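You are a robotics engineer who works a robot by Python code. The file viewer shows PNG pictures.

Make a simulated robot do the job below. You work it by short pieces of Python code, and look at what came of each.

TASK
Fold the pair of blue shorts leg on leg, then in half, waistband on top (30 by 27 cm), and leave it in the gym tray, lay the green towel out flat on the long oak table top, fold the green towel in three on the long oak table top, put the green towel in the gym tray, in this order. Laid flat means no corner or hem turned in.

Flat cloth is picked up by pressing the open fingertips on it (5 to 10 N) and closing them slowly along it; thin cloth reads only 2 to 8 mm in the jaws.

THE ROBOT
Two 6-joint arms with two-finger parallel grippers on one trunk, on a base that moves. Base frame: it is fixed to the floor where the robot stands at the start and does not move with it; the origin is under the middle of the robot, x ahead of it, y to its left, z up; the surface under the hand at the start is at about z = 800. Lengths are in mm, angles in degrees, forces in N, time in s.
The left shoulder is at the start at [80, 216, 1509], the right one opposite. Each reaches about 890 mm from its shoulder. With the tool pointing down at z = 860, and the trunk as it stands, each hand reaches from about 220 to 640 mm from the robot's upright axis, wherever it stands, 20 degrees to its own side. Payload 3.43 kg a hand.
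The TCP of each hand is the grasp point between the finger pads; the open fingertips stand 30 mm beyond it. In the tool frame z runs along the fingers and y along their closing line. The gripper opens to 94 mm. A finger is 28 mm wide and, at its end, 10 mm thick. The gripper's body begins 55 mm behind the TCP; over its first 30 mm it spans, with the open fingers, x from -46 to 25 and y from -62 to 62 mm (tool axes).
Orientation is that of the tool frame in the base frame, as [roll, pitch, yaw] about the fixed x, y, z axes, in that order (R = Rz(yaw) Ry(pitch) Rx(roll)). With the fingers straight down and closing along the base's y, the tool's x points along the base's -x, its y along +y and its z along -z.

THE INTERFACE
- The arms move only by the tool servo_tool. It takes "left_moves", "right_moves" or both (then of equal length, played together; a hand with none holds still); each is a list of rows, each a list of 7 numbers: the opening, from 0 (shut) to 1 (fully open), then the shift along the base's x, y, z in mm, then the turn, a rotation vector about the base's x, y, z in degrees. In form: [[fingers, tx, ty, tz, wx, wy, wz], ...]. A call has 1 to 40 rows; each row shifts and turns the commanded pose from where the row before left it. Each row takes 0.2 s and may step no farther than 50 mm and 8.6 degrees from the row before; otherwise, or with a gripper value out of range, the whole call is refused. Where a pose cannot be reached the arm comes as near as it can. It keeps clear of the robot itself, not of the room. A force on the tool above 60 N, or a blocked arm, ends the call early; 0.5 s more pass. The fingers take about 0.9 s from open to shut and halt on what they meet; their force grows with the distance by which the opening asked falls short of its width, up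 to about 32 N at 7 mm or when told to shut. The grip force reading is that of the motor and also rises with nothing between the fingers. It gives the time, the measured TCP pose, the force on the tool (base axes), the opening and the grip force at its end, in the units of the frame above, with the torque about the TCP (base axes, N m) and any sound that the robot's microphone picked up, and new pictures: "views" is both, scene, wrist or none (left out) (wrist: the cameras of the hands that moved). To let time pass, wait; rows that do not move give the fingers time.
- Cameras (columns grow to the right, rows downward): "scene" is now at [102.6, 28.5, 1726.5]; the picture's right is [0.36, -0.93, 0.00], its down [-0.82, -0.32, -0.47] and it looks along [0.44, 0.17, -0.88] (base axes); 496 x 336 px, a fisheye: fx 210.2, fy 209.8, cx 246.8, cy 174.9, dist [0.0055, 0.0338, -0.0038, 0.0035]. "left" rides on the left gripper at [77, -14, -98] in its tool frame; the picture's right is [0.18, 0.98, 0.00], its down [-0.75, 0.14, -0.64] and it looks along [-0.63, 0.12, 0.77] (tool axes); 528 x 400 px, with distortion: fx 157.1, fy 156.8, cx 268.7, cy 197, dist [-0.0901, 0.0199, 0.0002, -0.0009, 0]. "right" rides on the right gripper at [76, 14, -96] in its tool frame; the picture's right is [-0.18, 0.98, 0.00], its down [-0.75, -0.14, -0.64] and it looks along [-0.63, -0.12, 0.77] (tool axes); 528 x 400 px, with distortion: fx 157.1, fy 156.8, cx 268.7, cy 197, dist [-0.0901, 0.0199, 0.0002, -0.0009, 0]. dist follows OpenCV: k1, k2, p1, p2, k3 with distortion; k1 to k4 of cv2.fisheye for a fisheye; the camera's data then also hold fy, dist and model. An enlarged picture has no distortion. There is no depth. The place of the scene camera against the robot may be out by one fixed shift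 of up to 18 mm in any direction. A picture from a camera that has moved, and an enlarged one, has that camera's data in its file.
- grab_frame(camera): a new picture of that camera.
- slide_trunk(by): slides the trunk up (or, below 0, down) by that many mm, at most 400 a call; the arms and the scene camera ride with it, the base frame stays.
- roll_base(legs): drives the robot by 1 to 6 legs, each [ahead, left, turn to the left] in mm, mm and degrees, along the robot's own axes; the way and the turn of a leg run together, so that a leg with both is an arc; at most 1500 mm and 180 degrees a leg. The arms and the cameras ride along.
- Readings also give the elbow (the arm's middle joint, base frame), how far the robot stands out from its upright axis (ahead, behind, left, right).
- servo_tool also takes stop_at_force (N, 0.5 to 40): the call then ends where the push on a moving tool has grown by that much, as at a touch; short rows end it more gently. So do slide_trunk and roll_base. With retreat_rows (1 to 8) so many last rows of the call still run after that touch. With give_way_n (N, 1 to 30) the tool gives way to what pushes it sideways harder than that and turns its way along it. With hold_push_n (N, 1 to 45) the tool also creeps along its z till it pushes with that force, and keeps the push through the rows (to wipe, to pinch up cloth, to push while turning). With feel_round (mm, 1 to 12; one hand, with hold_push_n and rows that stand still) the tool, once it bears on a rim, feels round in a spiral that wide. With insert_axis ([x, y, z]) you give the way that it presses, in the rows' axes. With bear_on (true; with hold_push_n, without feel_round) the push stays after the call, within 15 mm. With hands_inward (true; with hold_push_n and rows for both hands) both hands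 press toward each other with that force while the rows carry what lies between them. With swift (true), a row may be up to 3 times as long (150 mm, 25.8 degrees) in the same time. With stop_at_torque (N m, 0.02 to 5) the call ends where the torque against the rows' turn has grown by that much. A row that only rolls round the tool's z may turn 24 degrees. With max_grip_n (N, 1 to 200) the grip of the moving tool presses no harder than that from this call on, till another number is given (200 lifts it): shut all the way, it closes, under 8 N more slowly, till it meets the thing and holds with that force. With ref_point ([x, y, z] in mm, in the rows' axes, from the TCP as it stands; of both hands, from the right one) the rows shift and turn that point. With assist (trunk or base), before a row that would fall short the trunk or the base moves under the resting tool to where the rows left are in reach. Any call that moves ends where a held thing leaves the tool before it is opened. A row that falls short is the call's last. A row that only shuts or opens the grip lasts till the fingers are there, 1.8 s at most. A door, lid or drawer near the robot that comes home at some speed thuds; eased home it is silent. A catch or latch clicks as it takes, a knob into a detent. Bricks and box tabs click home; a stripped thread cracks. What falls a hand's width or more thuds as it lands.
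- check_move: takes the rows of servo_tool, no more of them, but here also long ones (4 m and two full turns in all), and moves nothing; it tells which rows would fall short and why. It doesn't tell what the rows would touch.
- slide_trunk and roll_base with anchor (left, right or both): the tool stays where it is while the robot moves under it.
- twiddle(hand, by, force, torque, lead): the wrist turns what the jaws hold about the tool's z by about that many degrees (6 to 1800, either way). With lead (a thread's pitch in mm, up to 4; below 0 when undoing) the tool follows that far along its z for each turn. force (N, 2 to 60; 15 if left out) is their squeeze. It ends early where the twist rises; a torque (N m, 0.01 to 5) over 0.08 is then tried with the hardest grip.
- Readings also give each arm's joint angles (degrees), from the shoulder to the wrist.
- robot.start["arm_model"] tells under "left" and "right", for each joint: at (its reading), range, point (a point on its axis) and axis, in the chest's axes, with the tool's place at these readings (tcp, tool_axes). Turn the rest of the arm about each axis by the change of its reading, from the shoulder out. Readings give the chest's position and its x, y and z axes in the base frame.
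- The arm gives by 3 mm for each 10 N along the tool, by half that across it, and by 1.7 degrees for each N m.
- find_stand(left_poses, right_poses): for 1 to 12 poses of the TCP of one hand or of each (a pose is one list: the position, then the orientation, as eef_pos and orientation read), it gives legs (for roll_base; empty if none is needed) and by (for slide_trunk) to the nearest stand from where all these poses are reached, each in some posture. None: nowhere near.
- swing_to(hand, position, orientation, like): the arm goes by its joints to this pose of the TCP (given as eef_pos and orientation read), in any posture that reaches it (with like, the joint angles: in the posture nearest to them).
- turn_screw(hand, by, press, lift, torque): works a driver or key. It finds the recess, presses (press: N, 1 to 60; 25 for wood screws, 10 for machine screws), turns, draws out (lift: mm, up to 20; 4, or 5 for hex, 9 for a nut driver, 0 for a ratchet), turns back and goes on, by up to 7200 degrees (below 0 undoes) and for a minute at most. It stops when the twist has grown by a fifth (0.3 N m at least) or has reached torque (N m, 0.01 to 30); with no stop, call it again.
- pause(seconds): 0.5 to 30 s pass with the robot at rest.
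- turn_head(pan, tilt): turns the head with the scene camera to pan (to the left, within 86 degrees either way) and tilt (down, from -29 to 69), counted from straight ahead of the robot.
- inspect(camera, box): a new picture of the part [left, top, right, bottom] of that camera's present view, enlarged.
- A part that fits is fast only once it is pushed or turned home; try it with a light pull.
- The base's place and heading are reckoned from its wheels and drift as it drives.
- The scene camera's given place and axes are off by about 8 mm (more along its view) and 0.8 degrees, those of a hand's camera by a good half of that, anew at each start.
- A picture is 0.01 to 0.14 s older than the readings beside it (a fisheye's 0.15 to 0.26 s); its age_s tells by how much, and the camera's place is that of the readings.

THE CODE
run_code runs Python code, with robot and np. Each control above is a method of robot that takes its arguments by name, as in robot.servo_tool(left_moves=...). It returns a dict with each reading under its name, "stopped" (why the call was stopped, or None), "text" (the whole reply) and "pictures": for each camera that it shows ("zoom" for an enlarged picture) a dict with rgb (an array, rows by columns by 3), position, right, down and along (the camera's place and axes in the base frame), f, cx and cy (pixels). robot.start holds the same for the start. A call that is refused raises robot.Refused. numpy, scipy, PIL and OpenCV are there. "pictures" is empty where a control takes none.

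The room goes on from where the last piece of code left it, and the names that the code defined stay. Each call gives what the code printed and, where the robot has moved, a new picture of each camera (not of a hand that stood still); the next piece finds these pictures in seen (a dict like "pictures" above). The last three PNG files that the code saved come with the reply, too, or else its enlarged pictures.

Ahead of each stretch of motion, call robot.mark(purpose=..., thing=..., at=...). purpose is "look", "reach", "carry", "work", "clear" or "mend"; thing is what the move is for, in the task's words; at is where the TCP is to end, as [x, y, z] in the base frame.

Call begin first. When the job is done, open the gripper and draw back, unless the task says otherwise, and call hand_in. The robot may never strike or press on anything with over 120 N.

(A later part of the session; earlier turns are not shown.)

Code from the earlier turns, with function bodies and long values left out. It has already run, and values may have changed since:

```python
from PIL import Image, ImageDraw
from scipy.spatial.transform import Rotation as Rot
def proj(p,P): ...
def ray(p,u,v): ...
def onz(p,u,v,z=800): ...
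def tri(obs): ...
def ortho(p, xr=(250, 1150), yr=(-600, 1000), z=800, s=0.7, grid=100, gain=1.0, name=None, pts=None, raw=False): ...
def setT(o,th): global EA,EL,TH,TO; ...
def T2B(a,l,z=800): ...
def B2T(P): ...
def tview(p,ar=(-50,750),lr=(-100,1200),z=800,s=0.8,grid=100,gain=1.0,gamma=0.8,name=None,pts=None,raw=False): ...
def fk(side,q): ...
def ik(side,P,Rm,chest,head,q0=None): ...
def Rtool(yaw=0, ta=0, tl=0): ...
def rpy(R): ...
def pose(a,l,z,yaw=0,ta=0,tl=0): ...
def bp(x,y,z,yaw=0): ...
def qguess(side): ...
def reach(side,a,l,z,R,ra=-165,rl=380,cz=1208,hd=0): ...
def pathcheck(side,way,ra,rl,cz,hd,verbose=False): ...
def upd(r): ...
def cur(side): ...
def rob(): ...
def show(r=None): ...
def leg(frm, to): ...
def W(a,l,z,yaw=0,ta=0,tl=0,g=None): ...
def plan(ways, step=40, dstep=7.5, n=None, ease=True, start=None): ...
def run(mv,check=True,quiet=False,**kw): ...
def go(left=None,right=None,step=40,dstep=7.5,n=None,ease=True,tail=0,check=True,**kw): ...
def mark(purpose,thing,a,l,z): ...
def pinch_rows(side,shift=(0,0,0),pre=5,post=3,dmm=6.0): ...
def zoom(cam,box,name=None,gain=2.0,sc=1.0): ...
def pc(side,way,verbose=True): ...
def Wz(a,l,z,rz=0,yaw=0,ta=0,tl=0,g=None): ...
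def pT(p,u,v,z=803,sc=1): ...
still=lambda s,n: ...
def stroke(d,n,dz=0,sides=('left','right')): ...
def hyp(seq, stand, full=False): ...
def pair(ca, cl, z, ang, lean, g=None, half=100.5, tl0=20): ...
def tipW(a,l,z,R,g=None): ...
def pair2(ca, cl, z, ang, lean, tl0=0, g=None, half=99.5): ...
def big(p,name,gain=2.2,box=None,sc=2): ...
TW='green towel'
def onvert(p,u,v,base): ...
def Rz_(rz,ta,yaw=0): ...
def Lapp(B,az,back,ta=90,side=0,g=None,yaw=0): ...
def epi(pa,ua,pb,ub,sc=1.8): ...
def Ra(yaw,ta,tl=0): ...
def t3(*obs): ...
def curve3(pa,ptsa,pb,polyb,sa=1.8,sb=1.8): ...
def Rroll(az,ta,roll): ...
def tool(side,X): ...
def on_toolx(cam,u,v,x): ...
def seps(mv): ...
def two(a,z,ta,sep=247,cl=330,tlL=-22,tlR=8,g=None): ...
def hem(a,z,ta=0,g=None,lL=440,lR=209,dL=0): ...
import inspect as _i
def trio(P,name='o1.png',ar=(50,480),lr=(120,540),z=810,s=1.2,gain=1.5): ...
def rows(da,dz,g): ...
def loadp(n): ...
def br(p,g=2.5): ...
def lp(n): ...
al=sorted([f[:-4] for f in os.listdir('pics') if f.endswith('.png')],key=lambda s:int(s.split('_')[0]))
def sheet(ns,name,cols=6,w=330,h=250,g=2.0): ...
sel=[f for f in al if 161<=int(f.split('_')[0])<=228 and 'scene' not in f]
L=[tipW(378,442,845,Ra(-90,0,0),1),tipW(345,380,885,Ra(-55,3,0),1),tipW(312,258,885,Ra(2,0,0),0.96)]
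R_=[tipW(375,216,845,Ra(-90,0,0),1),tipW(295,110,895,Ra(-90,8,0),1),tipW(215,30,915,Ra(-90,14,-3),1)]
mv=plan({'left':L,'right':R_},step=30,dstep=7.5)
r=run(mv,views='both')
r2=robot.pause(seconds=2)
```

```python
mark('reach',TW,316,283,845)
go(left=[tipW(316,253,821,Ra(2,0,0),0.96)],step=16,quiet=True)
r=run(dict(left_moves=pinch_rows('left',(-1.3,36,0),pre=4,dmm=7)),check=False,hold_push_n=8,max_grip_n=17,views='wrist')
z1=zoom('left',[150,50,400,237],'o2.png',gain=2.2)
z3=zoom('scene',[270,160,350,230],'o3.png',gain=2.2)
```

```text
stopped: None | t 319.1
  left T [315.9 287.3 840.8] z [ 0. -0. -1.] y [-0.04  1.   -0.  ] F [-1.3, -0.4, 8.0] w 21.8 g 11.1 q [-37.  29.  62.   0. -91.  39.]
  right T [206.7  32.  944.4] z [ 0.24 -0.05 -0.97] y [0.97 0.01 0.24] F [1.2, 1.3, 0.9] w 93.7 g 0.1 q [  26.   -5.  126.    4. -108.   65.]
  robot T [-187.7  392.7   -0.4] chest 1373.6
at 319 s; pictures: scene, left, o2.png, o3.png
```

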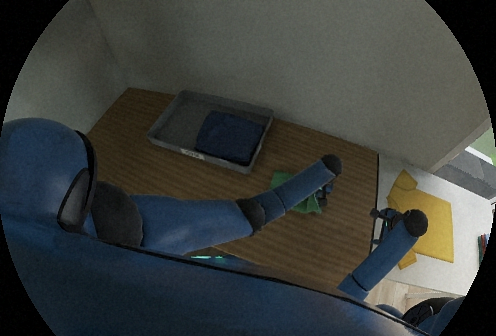

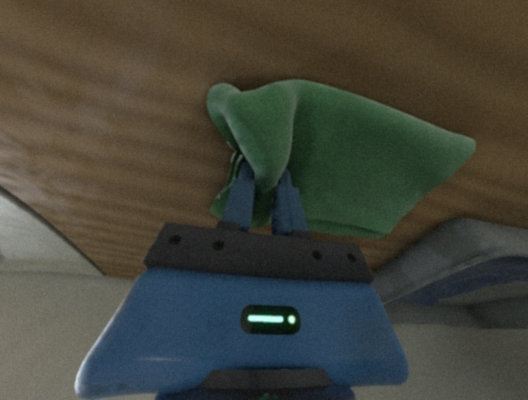

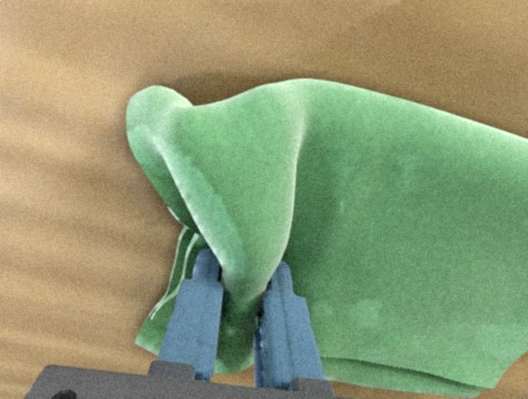

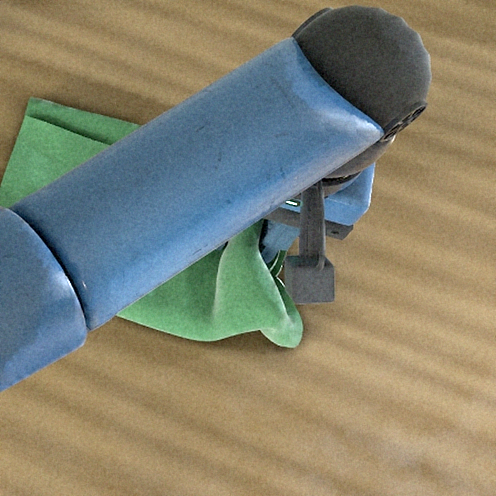

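```python
z1=zoom('left',[195,130,315,230],'o1.png',gain=2.4,sc=1.6)
z3=zoom('scene',[298,178,338,218],'o2.png',gain=2.4,sc=1.4)
print(r['text'][:600])
```

```text
clock: 319.1
left_eef_pos: [761.1, -56.6, 840.8]
left_orientation: [-179.8, 0.2, 167.7]
left_ft_force: [-1.3, -0.4, 8.0]
left_mean force: [-0.23, -1.99, 9.14]
left_wrist_torque: [-0.41, -0.27, -0.23]
left_gripper_width: 21.8
left_grip_force: 11.1
left_joint angles: [-36.8, 29.2, 0.0, 62.1, 0.0, -91.1, 39.4]
left_elbow: [564.0, 194.0, 1075.0]
right_eef_pos: [591.1, -276.1, 944.4]
right_orientation: [166.2, 2.9, 75.0]
right_ft_force: [1.2, 1.3, 0.9]
right_mean force: [1.2, 1.34, 0.93]
right_wrist_torque: [0.03, 0.07, -0.23]
right_gripper_width: 93.7
right_grip_force: 0.1
right_joint angles: [26.
at 319 s; pictures: o1.png, o2.png
```

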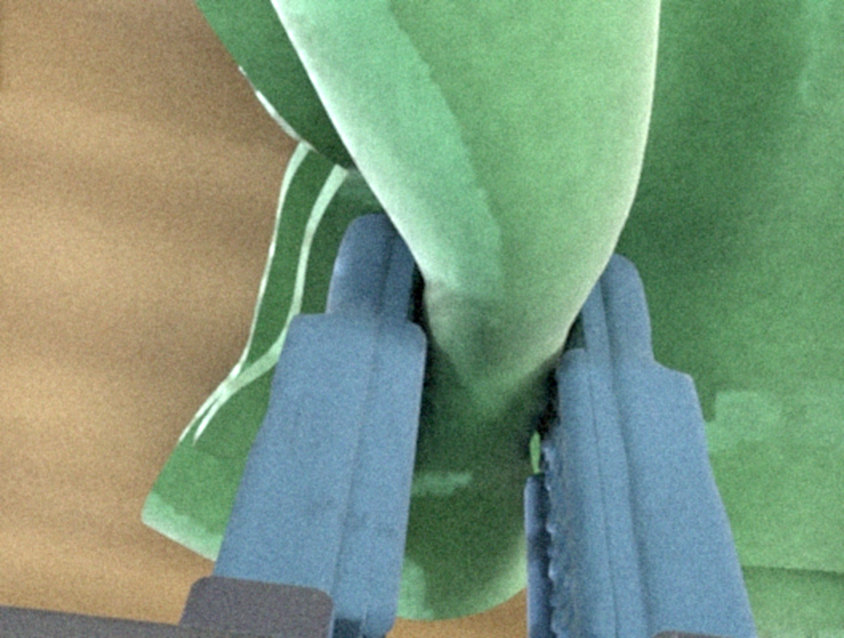

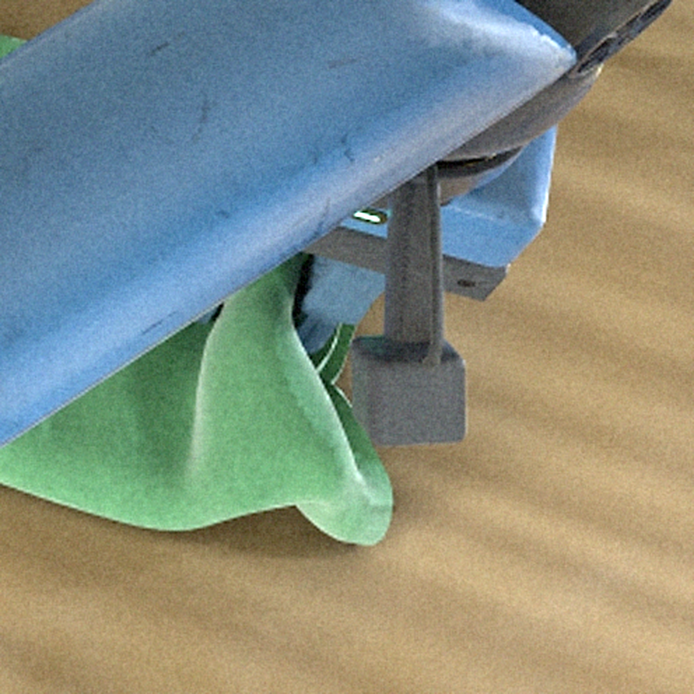

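```python
def RS(psi,s): return Rot.from_euler('z',psi,degrees=True).as_matrix()@Rtool(2,0,-s)
way=[tipW(316,292,850,RS(0,3)),tipW(316,318,915,RS(0,14)),tipW(318,355,985,RS(8,30)),tipW(325,430,1050,RS(42,37)),tipW(335,580,1075,RS(75,40)),tipW(340,725,1075,RS(88,40))]
pc('left',way)
print(robot.check_move(**plan({'left':way},step=25,dstep=6))['text'])
mark('carry',TW,316,325,945)
mv=plan({'left':way[:2]},step=14,dstep=4)
mv['left_moves']=still('left',2)+mv['left_moves']
r=run(mv,max_grip_n=17,views='both')
z1=zoom('left',[130,30,430,255],'o2.png',gain=2.2)
z3=zoom('scene',[255,150,345,230],'o3.png',gain=2.2)
```

```text
left [316. 294. 880.] err 0 [-35.  28.  72.   2. -98.  38.] elbow [  56.  491. 1070.] cam [239. 296. 978.]
    left [316. 325. 944.] err 0 [ -28.   23.   90.   13. -106.   35.] elbow [  47.  523. 1054.] cam [ 239.  346. 1040.]
    left [ 316.  370. 1011.] err 0 [ -18.   18.  106.   28. -108.   41.] elbow [  33.  561. 1041.] cam [ 233.  405. 1097.]
    left [ 313.  443. 1074.] err 0 [ -12.   11.  127.   21. -106.   68.] elbow [  -3.  585. 1025.] cam [ 218.  434. 1154.]
    left [ 316.  585. 1098.] err 0 [   3.    7.  137.   11. -105.   82.] elbow [ -26.  611. 1019.] cam [ 238.  526. 1175.]
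    left [ 321.  726. 1098.] err 0 [  23.   10.  133.   16. -105.   77.] elbow [ -15.  646. 1023.] cam [ 257.  651. 1175.]
every row is in reach
stopped: None | t 322.1
  left T [315.  328.1 939.4] z [-0.   -0.24 -0.97] y [-0.04  0.97 -0.24] F [-1.6, 1.1, 0.3] w 16.7 g 15.6 q [ -28.   22.   90.   12. -106.   35.]
  right T [207.5  31.8 944. ] z [ 0.24 -0.05 -0.97] y [0.97 0.01 0.24] F [1.2, 1.4, 0.8] w 93.7 g 0.1 q [  26.   -5.  126.    4. -108.   65.]
  robot T [-187.7  392.7   -0.4] chest 1373.6
at 322 s; pictures: scene, left, o2.png, o3.png
```

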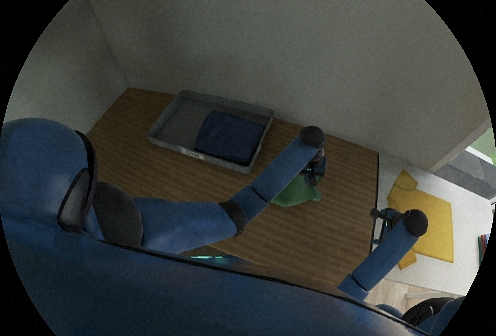

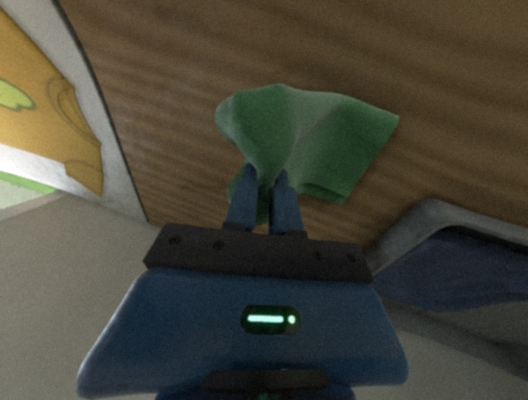

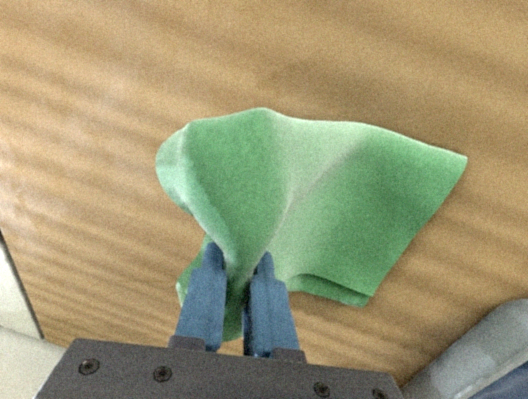

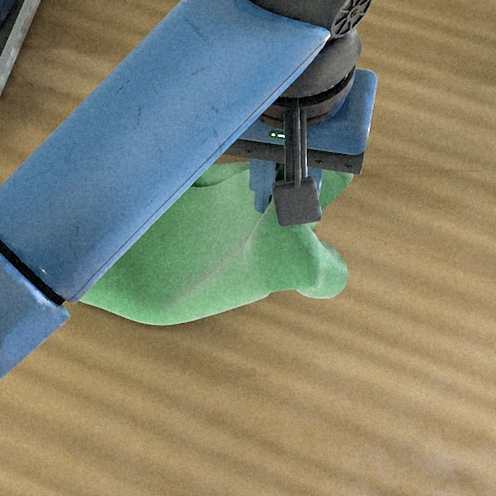

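```python
z1=zoom('left',[200,130,330,235],'o1.png',gain=2.4,sc=1.6)
z3=zoom('scene',[288,160,334,212],'o2.png',gain=2.4,sc=1.4)
```

```text
at 322 s; pictures: o1.png, o2.png
```

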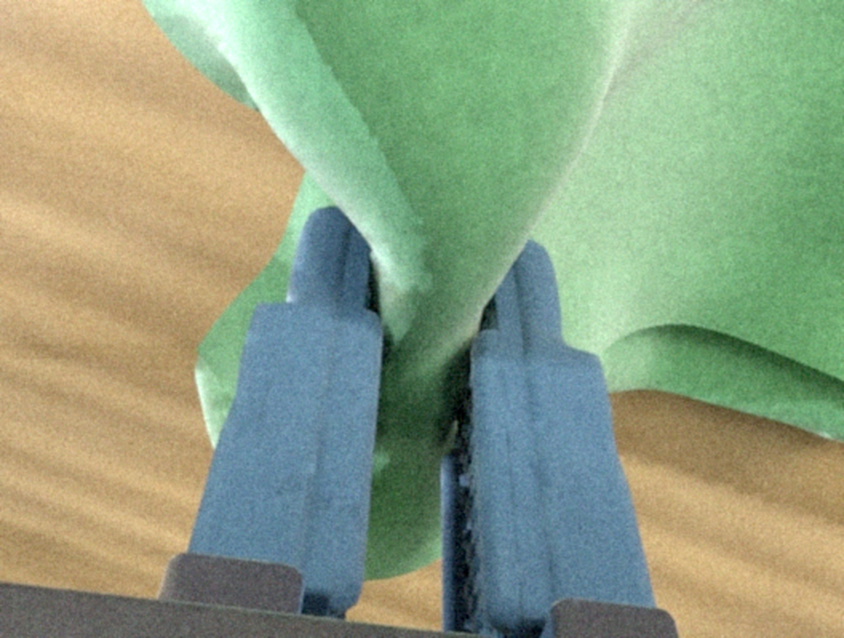

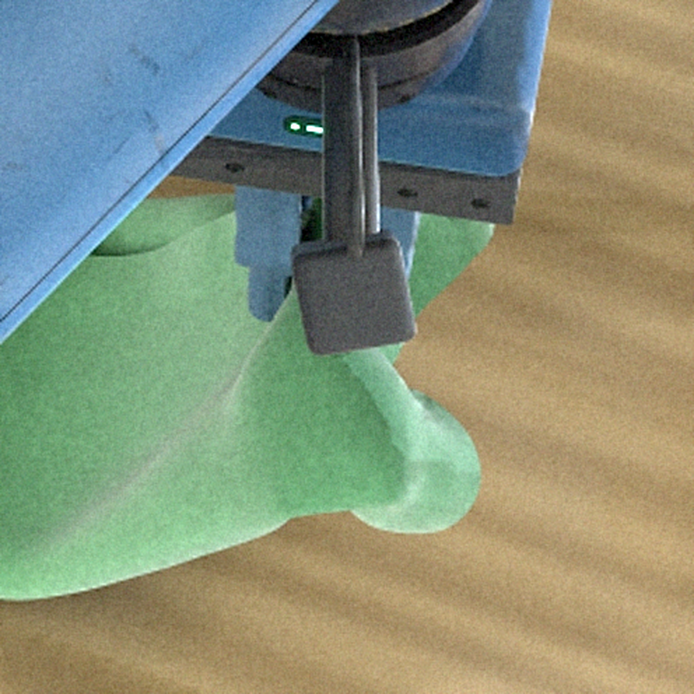

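```python
mark('carry',TW,321,726,1098)
r=go(left=way[2:],step=24,dstep=5,views='both')
z1=zoom('left',[130,30,430,255],'o2.png',gain=2.2)
z3=zoom('scene',[150,90,290,230],'o3.png',gain=2.2)
```

```text
stopped: None | t 328.1
  left T [ 320.4  725.7 1098.1] z [ 0.64 -0.03 -0.77] y [-0.77 -0.   -0.64] F [-0.5, 0.8, -1.0] w 14.7 g 15.5 q [  23.   10.  133.   16. -106.   77.]
  right T [207.3  32.  944.1] z [ 0.24 -0.05 -0.97] y [0.97 0.01 0.24] F [1.2, 1.1, 0.9] w 93.7 g 0.1 q [  26.   -5.  126.    4. -108.   65.]
  robot T [-187.8  392.6   -0.4] chest 1373.6
at 328 s; pictures: scene, left, o2.png, o3.png
```

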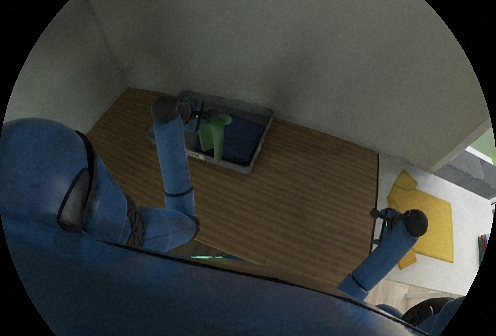

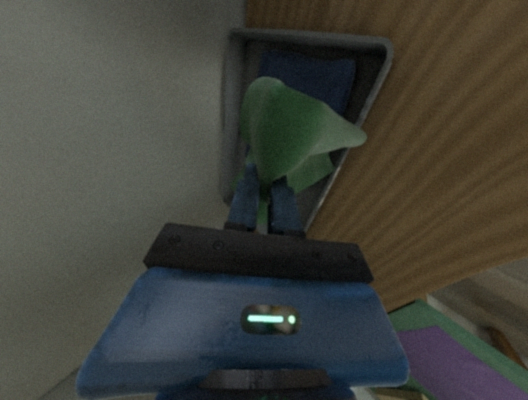

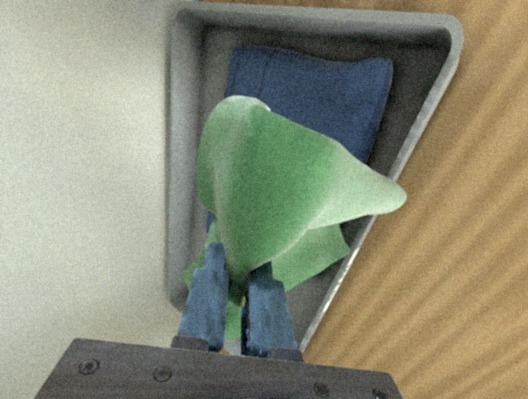

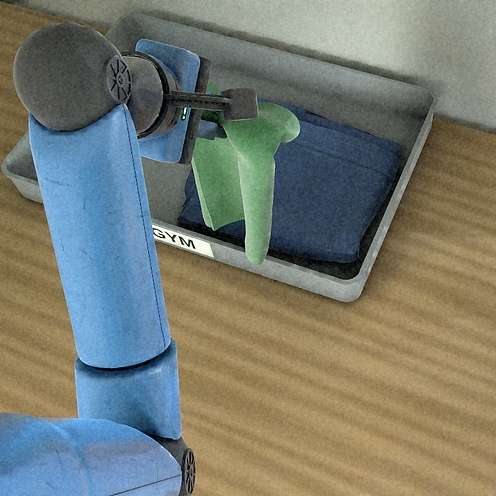

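```python
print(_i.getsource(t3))
print(t3(z3,(255,263),z1,(405,199)))
print(t3(z3,(207,230),z1,(348,250)))
print(t3(z3,(243,218),z1,(340,225)))
print(t3(z3,(290,140),z1,(235,98)))
z4=zoom('scene',[188,100,246,168],'o1.png',gain=2.6,sc=1.6)
z5=zoom('left',[215,70,385,215],'o2.png',gain=2.6,sc=1.6)
```

```text
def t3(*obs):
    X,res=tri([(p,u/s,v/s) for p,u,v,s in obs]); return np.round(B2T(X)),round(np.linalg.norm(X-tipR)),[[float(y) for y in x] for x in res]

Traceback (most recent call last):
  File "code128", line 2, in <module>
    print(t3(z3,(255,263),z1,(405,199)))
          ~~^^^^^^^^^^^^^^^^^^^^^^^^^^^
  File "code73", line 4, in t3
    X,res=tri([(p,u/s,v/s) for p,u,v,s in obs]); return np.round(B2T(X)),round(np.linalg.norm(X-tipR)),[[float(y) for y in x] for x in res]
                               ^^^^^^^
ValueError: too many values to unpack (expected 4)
at 328 s; pictures: none, as the robot has not moved
```

```python
for a_,b_ in (((255,263),(405,199)),((207,230),(348,250)),((243,218),(340,225)),((290,135),(235,98))):
    print(t3((z3,*a_,1),(z1,*b_,1)))
z4=zoom('scene',[188,100,246,168],'o1.png',gain=2.6,sc=1.6)
z5=zoom('left',[215,70,385,215],'o2.png',gain=2.6,sc=1.6)
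```

```text
(array([300., 702., 841.]), 644, [[-1.8, 0.1], [0.1, -2.2]])
(array([332., 788., 831.]), 721, [[0.2, 0.1], [-0.1, 0.3]])
(array([352., 747., 854.]), 690, [[-5.0, -0.6], [0.8, -5.4]])
(array([ 353.,  650., 1068.]), 528, [[1.4, -10.6], [24.0, 2.3]])
at 328 s; pictures: o1.png, o2.png
```

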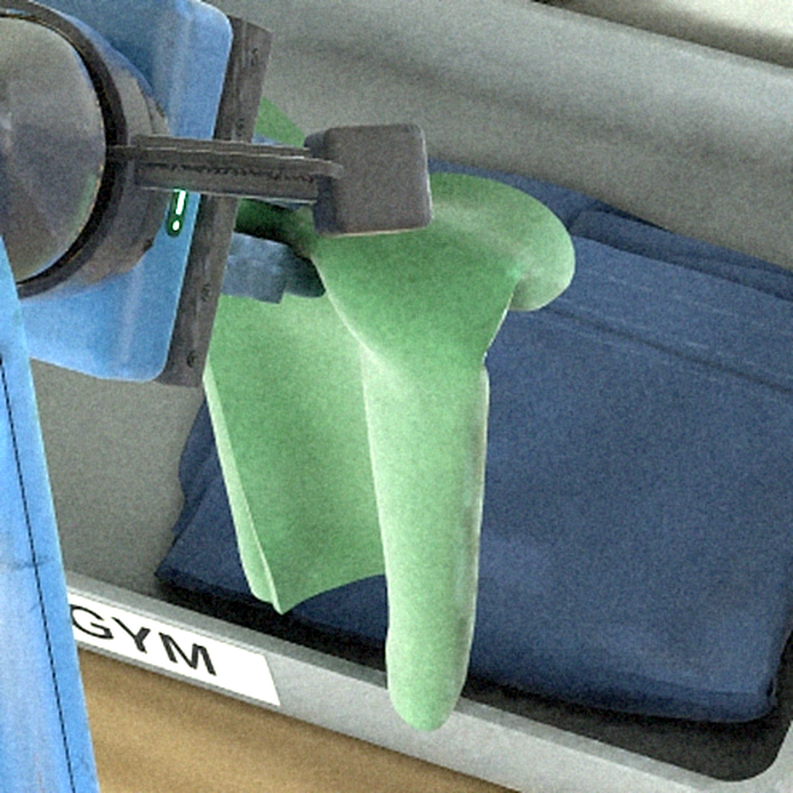

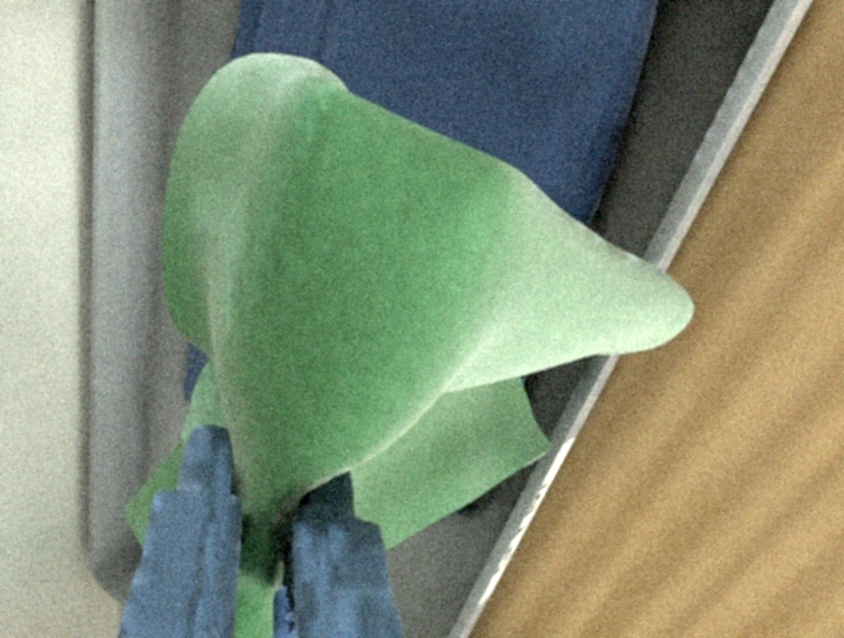

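```python
mark('carry',TW,321,978,1098)
r=robot.roll_base(legs=[leg(rob(),(-188,645,-0.4))]); show(r)
ps=robot.grab_frame(camera='scene')['pictures']['scene']
pl=robot.grab_frame(camera='left')['pictures']['left']
Is=[tview(p,ar=(250,750),lr=(520,1160),z=zz,s=1.0,grid=50,gain=2.0) for zz in (860,806) for p in (ps,pl)]
Image.fromarray(np.vstack([np.hstack([np.array(x) for x in Is[:2]]),np.hstack([np.array(x) for x in Is[2:]])])).save('o1.png')
z1=zoom('left',[130,30,430,255],'o2.png',gain=2.2)
z3=zoom('scene',[150,80,300,230],'o3.png',gain=2.2)
```

```text
stopped: None | t 331.0
  left T [ 315.8  985.7 1097.9] z [ 0.64 -0.02 -0.76] y [-0.76 -0.02 -0.64] F [0.0, 2.4, 1.6] w 14.5 g 15.1 q [  23.   10.  133.   16. -105.   77.]
  right T [208.  291.3 944.7] z [ 0.24 -0.05 -0.97] y [0.97 0.02 0.24] F [0.5, 0.3, 0.8] w 93.7 g 0.0 q [  26.   -5.  126.    4. -108.   65.]
  robot T [-1.881e+02  6.455e+02  1.000e-01] chest 1373.6
at 332 s; pictures: scene, right, left, o1.png, o2.png, o3.png
```

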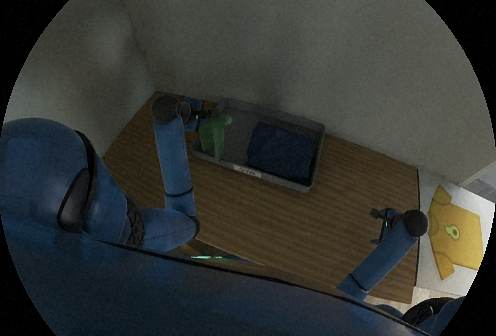

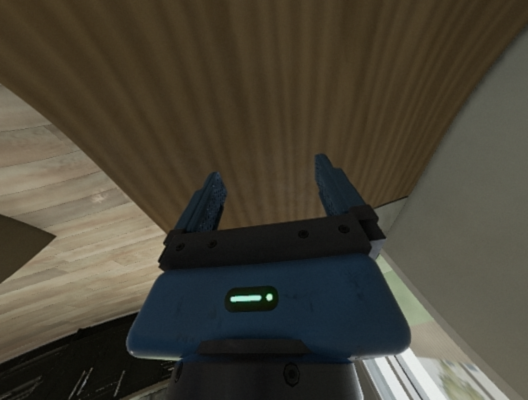

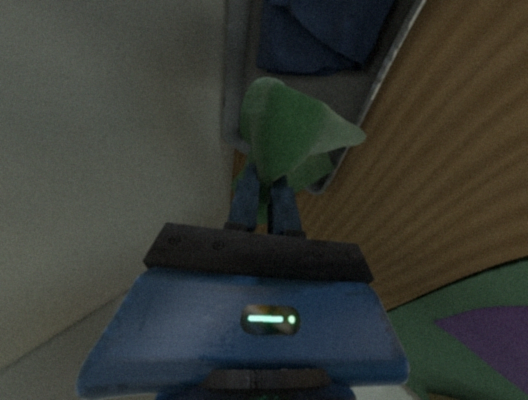

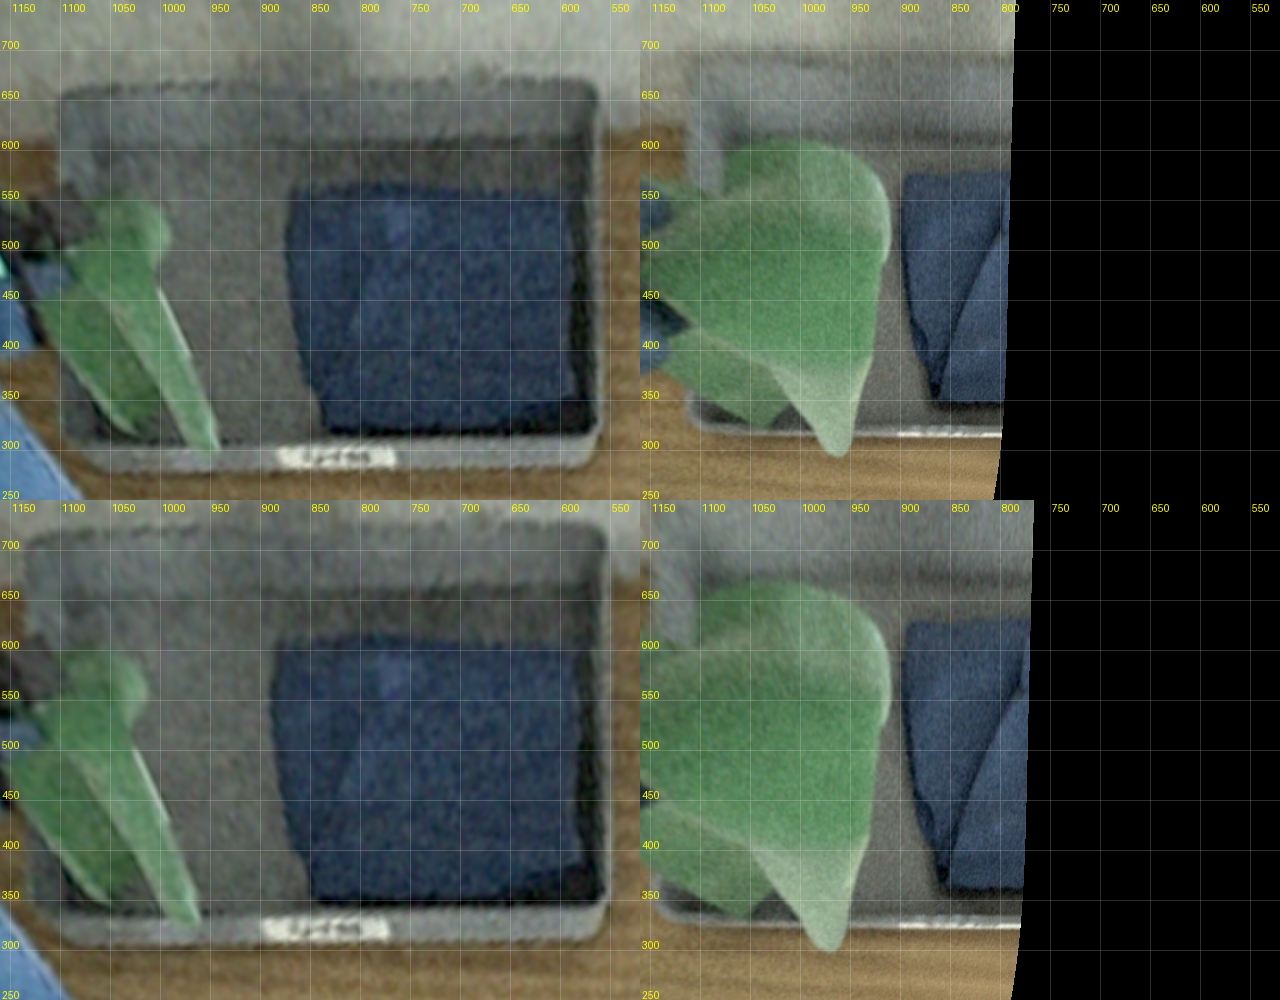

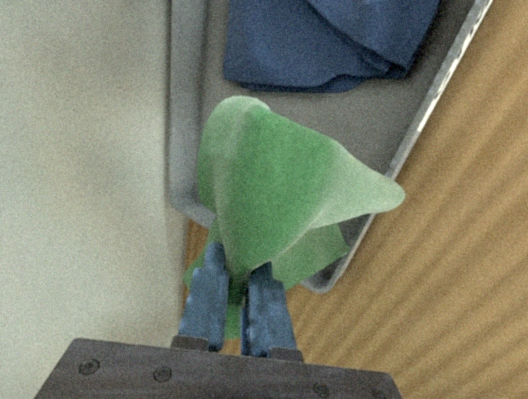

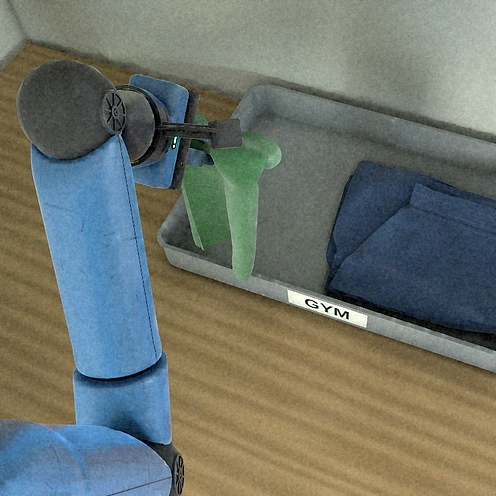

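```python
mark('carry',TW,520,993,852)
lay=[tipW(372,992,1066,RS(88,40)),tipW(383,993,1028,RS(88,40)),tipW(377,993,998,RS(88,40)),tipW(381,993,984,RS(88,40)),tipW(408,993,962,RS(88,41)),
     tipW(448,993,928,RS(88,43)),tipW(492,993,886,RS(88,46)),tipW(526,993,851,RS(88,49)),tipW(541,993,834,RS(88,50))]
pc('left',lay+[tipW(610,993,838,RS(88,50))])
r=go(left=lay[:5],step=13,views='both')
z1=zoom('left',[150,30,450,255],'o2.png',gain=2.4)
z3=zoom('scene',[180,90,270,180],'o3.png',gain=2.4)
```

```text
left [ 353.  993. 1089.] err 0 [  22.   14.  126.   16. -101.   76.] elbow [   3.  907. 1030.] cam [ 289.  918. 1166.]
    left [ 364.  994. 1051.] err 0 [ 22.  11. 121.  15. -94.  74.] elbow [ -11.  900. 1025.] cam [ 300.  919. 1128.]
    left [ 358.  994. 1021.] err 0 [ 22.   8. 119.  15. -89.  73.] elbow [ -31.  893. 1019.] cam [ 294.  919. 1098.]
    left [ 362.  994. 1007.] err 0 [ 22.   7. 117.  15. -86.  72.] elbow [ -34.  891. 1019.] cam [ 298.  919. 1084.]
    left [388. 994. 985.] err 0 [ 21.   9. 110.  15. -80.  72.] elbow [ -24.  893. 1021.] cam [ 323.  919. 1060.]
    left [428. 994. 950.] err 0 [ 19.  12.  98.  15. -70.  71.] elbow [  -6.  897. 1026.] cam [ 360.  919. 1023.]
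    left [470. 994. 907.] err 0 [ 18.  16.  83.  17. -56.  68.] elbow [  19.  902. 1035.] cam [399. 919. 977.]
    left [503. 994. 871.] err 0 [ 17.  20.  69.  21. -44.  64.] elbow [  45.  908. 1047.] cam [429. 919. 937.]
    left [518. 994. 853.] err 0 [ 16.  23.  60.  23. -38.  61.] elbow [  62.  911. 1056.] cam [442. 919. 918.]
    left [587. 994. 857.] err 0 [ 14.  41.  30.  30. -25.  53.] elbow [ 151.  928. 1127.] cam [511. 919. 922.]
stopped: None | t 335.4
  left T [388.  992.9 985.4] z [ 0.65 -0.02 -0.76] y [-0.76 -0.   -0.65] F [0.1, 1.8, 0.7] w 14.7 g 15.5 q [ 20.   8. 110.  15. -80.  72.]
  right T [207.8 290.3 944.3] z [ 0.24 -0.05 -0.97] y [0.97 0.01 0.24] F [1.2, 0.3, 0.6] w 93.7 g 0.0 q [  26.   -5.  126.    4. -108.   65.]
  robot T [-188.1  645.4    0. ] chest 1373.7
at 336 s; pictures: scene, left, o2.png, o3.png
```

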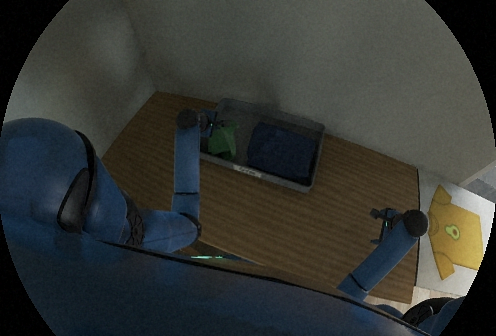

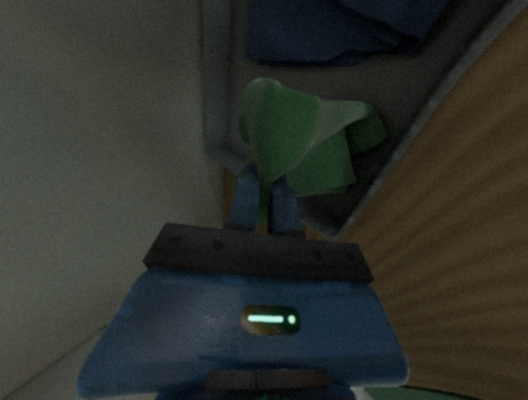

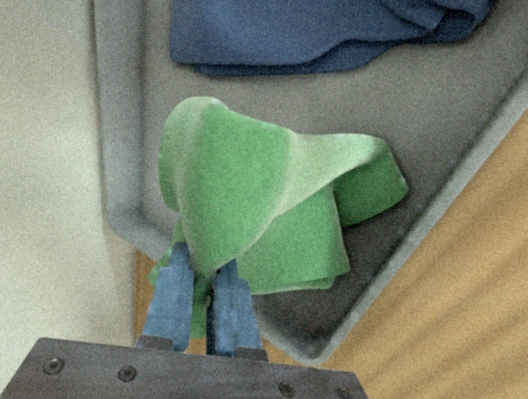

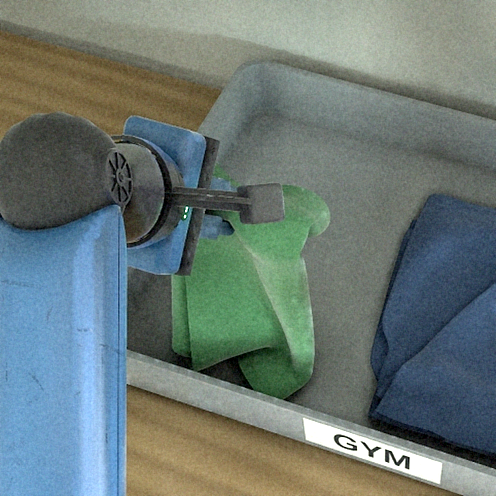

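```python
z1=zoom('left',[285,80,415,215],'o1.png',gain=3.0,sc=1.6)
z3=zoom('scene',[203,120,245,168],'o2.png',gain=3.0,sc=1.5)
pl=robot.grab_frame(camera='left')['pictures']['left']
tview(z1,ar=(300,520),lr=(900,1130),z=808,s=3.5,grid=20,gain=3.0,name='o3.png')
```

```text
at 336 s; pictures: o1.png, o2.png, o3.png
```

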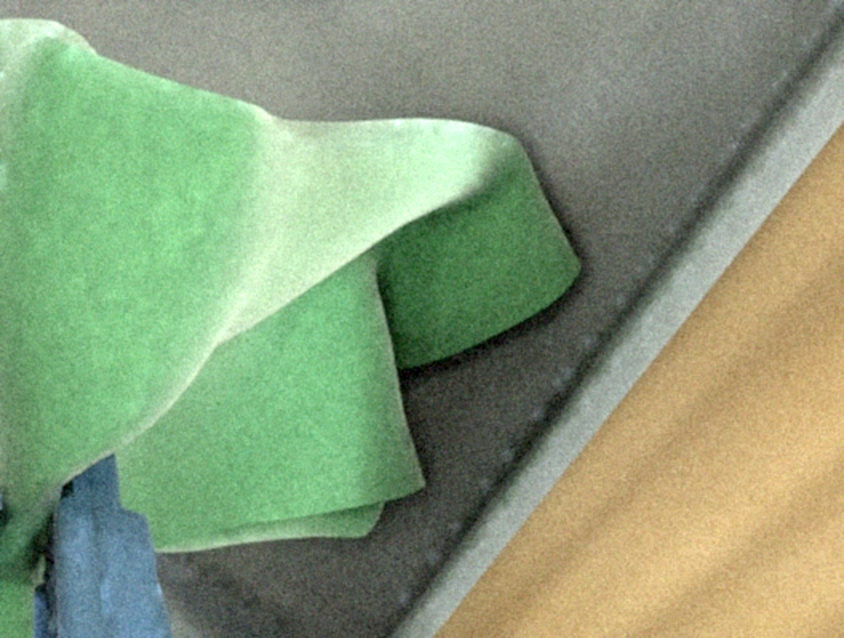

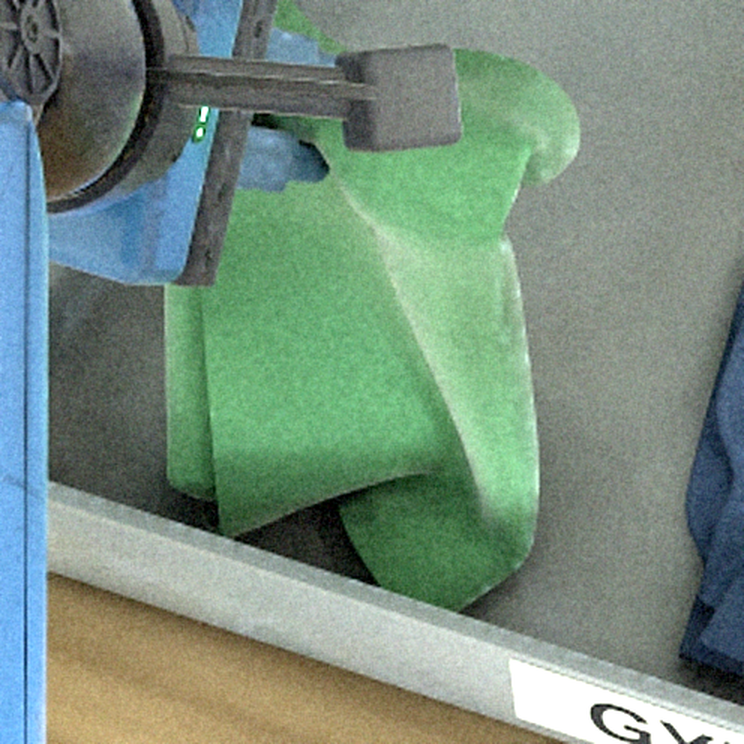

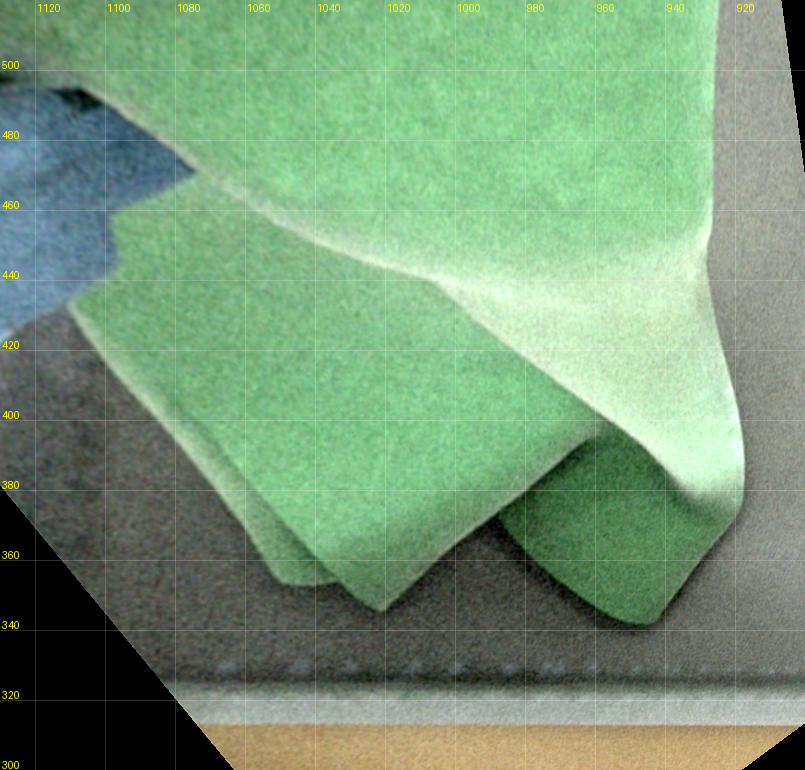

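```python
mark('carry',TW,520,993,855)
lay2=[tipW(440,993,970,RS(88,41)),tipW(472,993,960,RS(88,43)),tipW(506,993,923,RS(88,46))]
r=go(left=lay2,step=12,views='both')
z1=zoom('left',[250,50,470,230],'o2.png',gain=3.0,sc=1.3)
z3=zoom('scene',[190,95,260,175],'o3.png',gain=3.0,sc=1.3)
```

```text
stopped: None | t 338.6
  left T [484.5 992.9 943.4] z [ 0.72 -0.02 -0.69] y [-0.69 -0.02 -0.72] F [-1.3, 0.5, 0.1] w 14.5 g 14.8 q [ 17.  18.  86.  15. -61.  71.]
  right T [207.8 290.3 944.3] z [ 0.24 -0.05 -0.97] y [0.97 0.01 0.24] F [1.3, 0.3, 0.6] w 93.7 g 0.0 q [  26.   -5.  126.    4. -108.   65.]
  robot T [-188.1  645.4    0. ] chest 1373.7
at 339 s; pictures: scene, left, o2.png, o3.png
```

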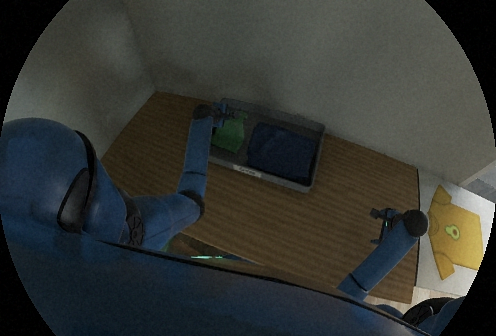

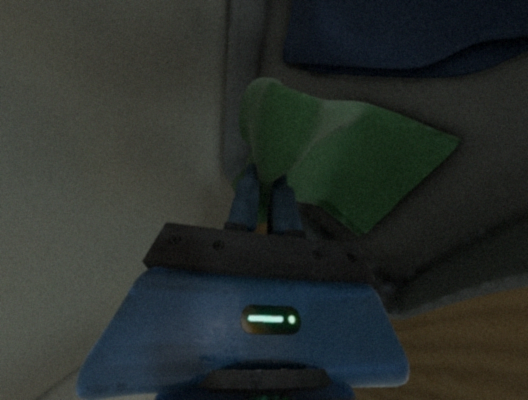

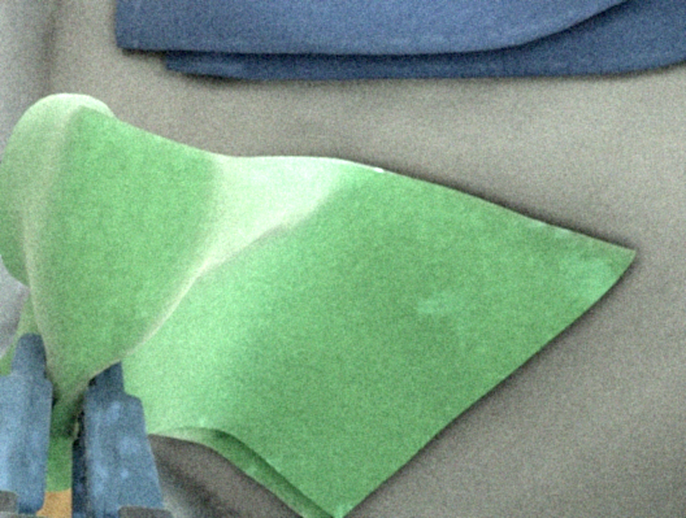

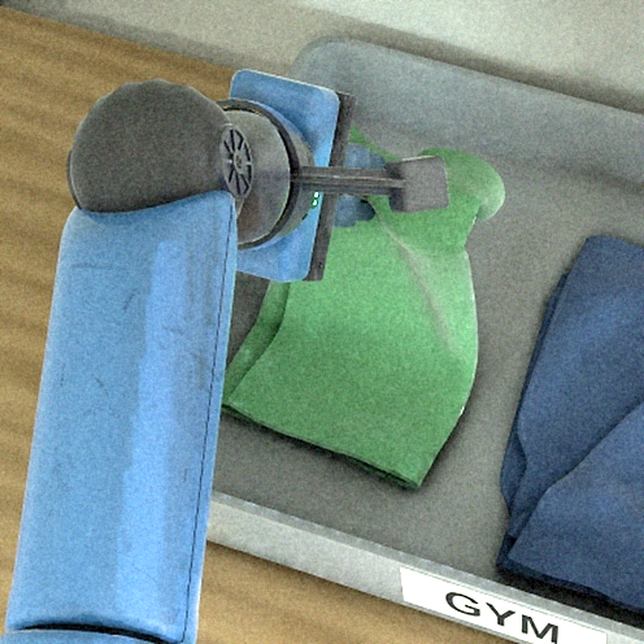

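```python
Is=[tview(p,ar=(300,720),lr=(860,1140),z=814,s=2,grid=20,gain=3.0) for p in (r['pictures']['left'],z3)]
Image.fromarray(np.hstack([np.array(x) for x in Is])).save('o1.png')
```

```text
at 339 s; pictures: o1.png
```

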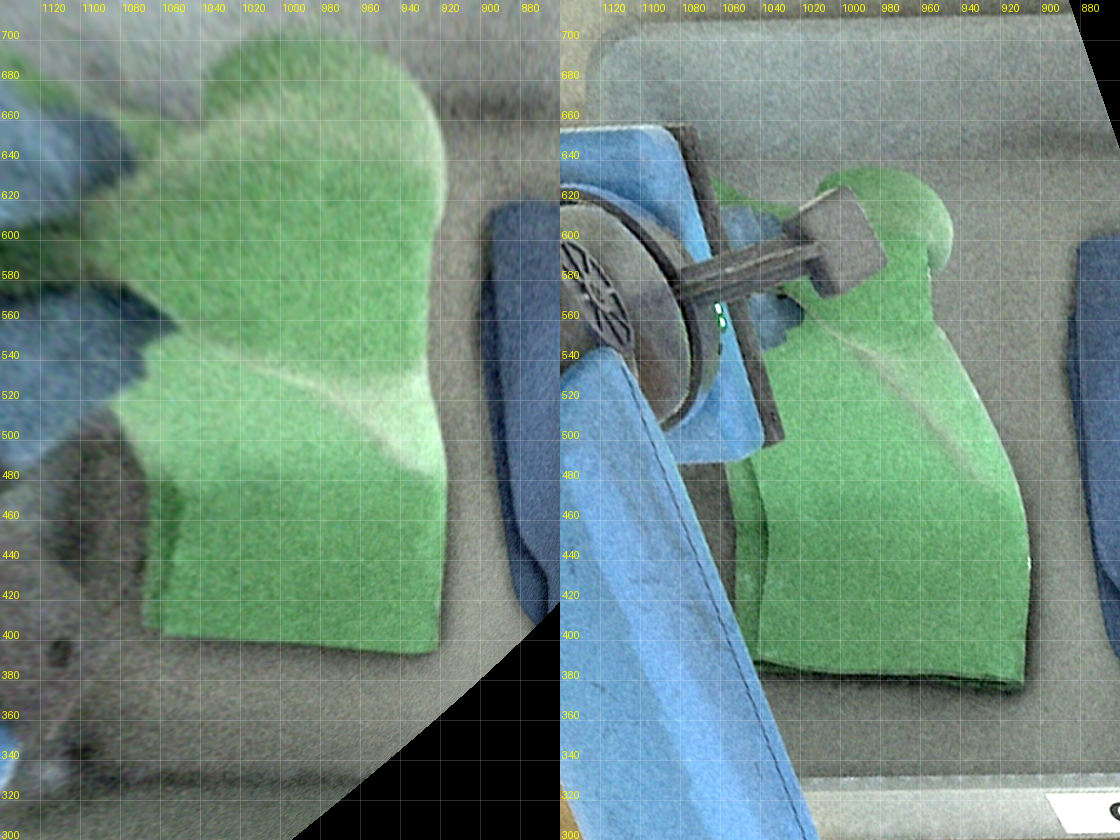

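```python
mark('carry',TW,505,993,851)
go(left=[tipW(538,993,885,RS(88,48)),tipW(557,993,852,RS(88,50)),tipW(563,993,833,RS(88,50))],step=11,quiet=True)
r=go(left=[tipW(527,993,832,RS(88,50))],step=7,views='both')
z3=zoom('scene',[190,90,265,175],'o3.png',gain=3.0,sc=1.3)
Is=[tview(p,ar=(300,720),lr=(860,1140),z=814,s=2,grid=20,gain=3.0) for p in (r['pictures']['left'],z3)]
Image.fromarray(np.hstack([np.array(x) for x in Is])).save('o1.png')
z1=zoom('left',[180,40,528,300],'o2.png',gain=3.0,sc=1.3)
```

```text
stopped: None | t 343.5
  left T [503.8 993.7 851. ] z [ 0.77 -0.03 -0.64] y [-0.64 -0.01 -0.77] F [0.4, 3.1, 1.0] w 14.3 g 14.8 q [ 17.  21.  64.  23. -39.  61.]
  right T [207.9 290.2 944.3] z [ 0.24 -0.05 -0.97] y [0.97 0.01 0.24] F [1.3, 0.3, 0.7] w 93.7 g 0.0 q [  26.   -5.  126.    4. -108.   65.]
  robot T [-188.2  645.4    0. ] chest 1373.7
at 344 s; pictures: scene, left, o3.png, o1.png, o2.png
```

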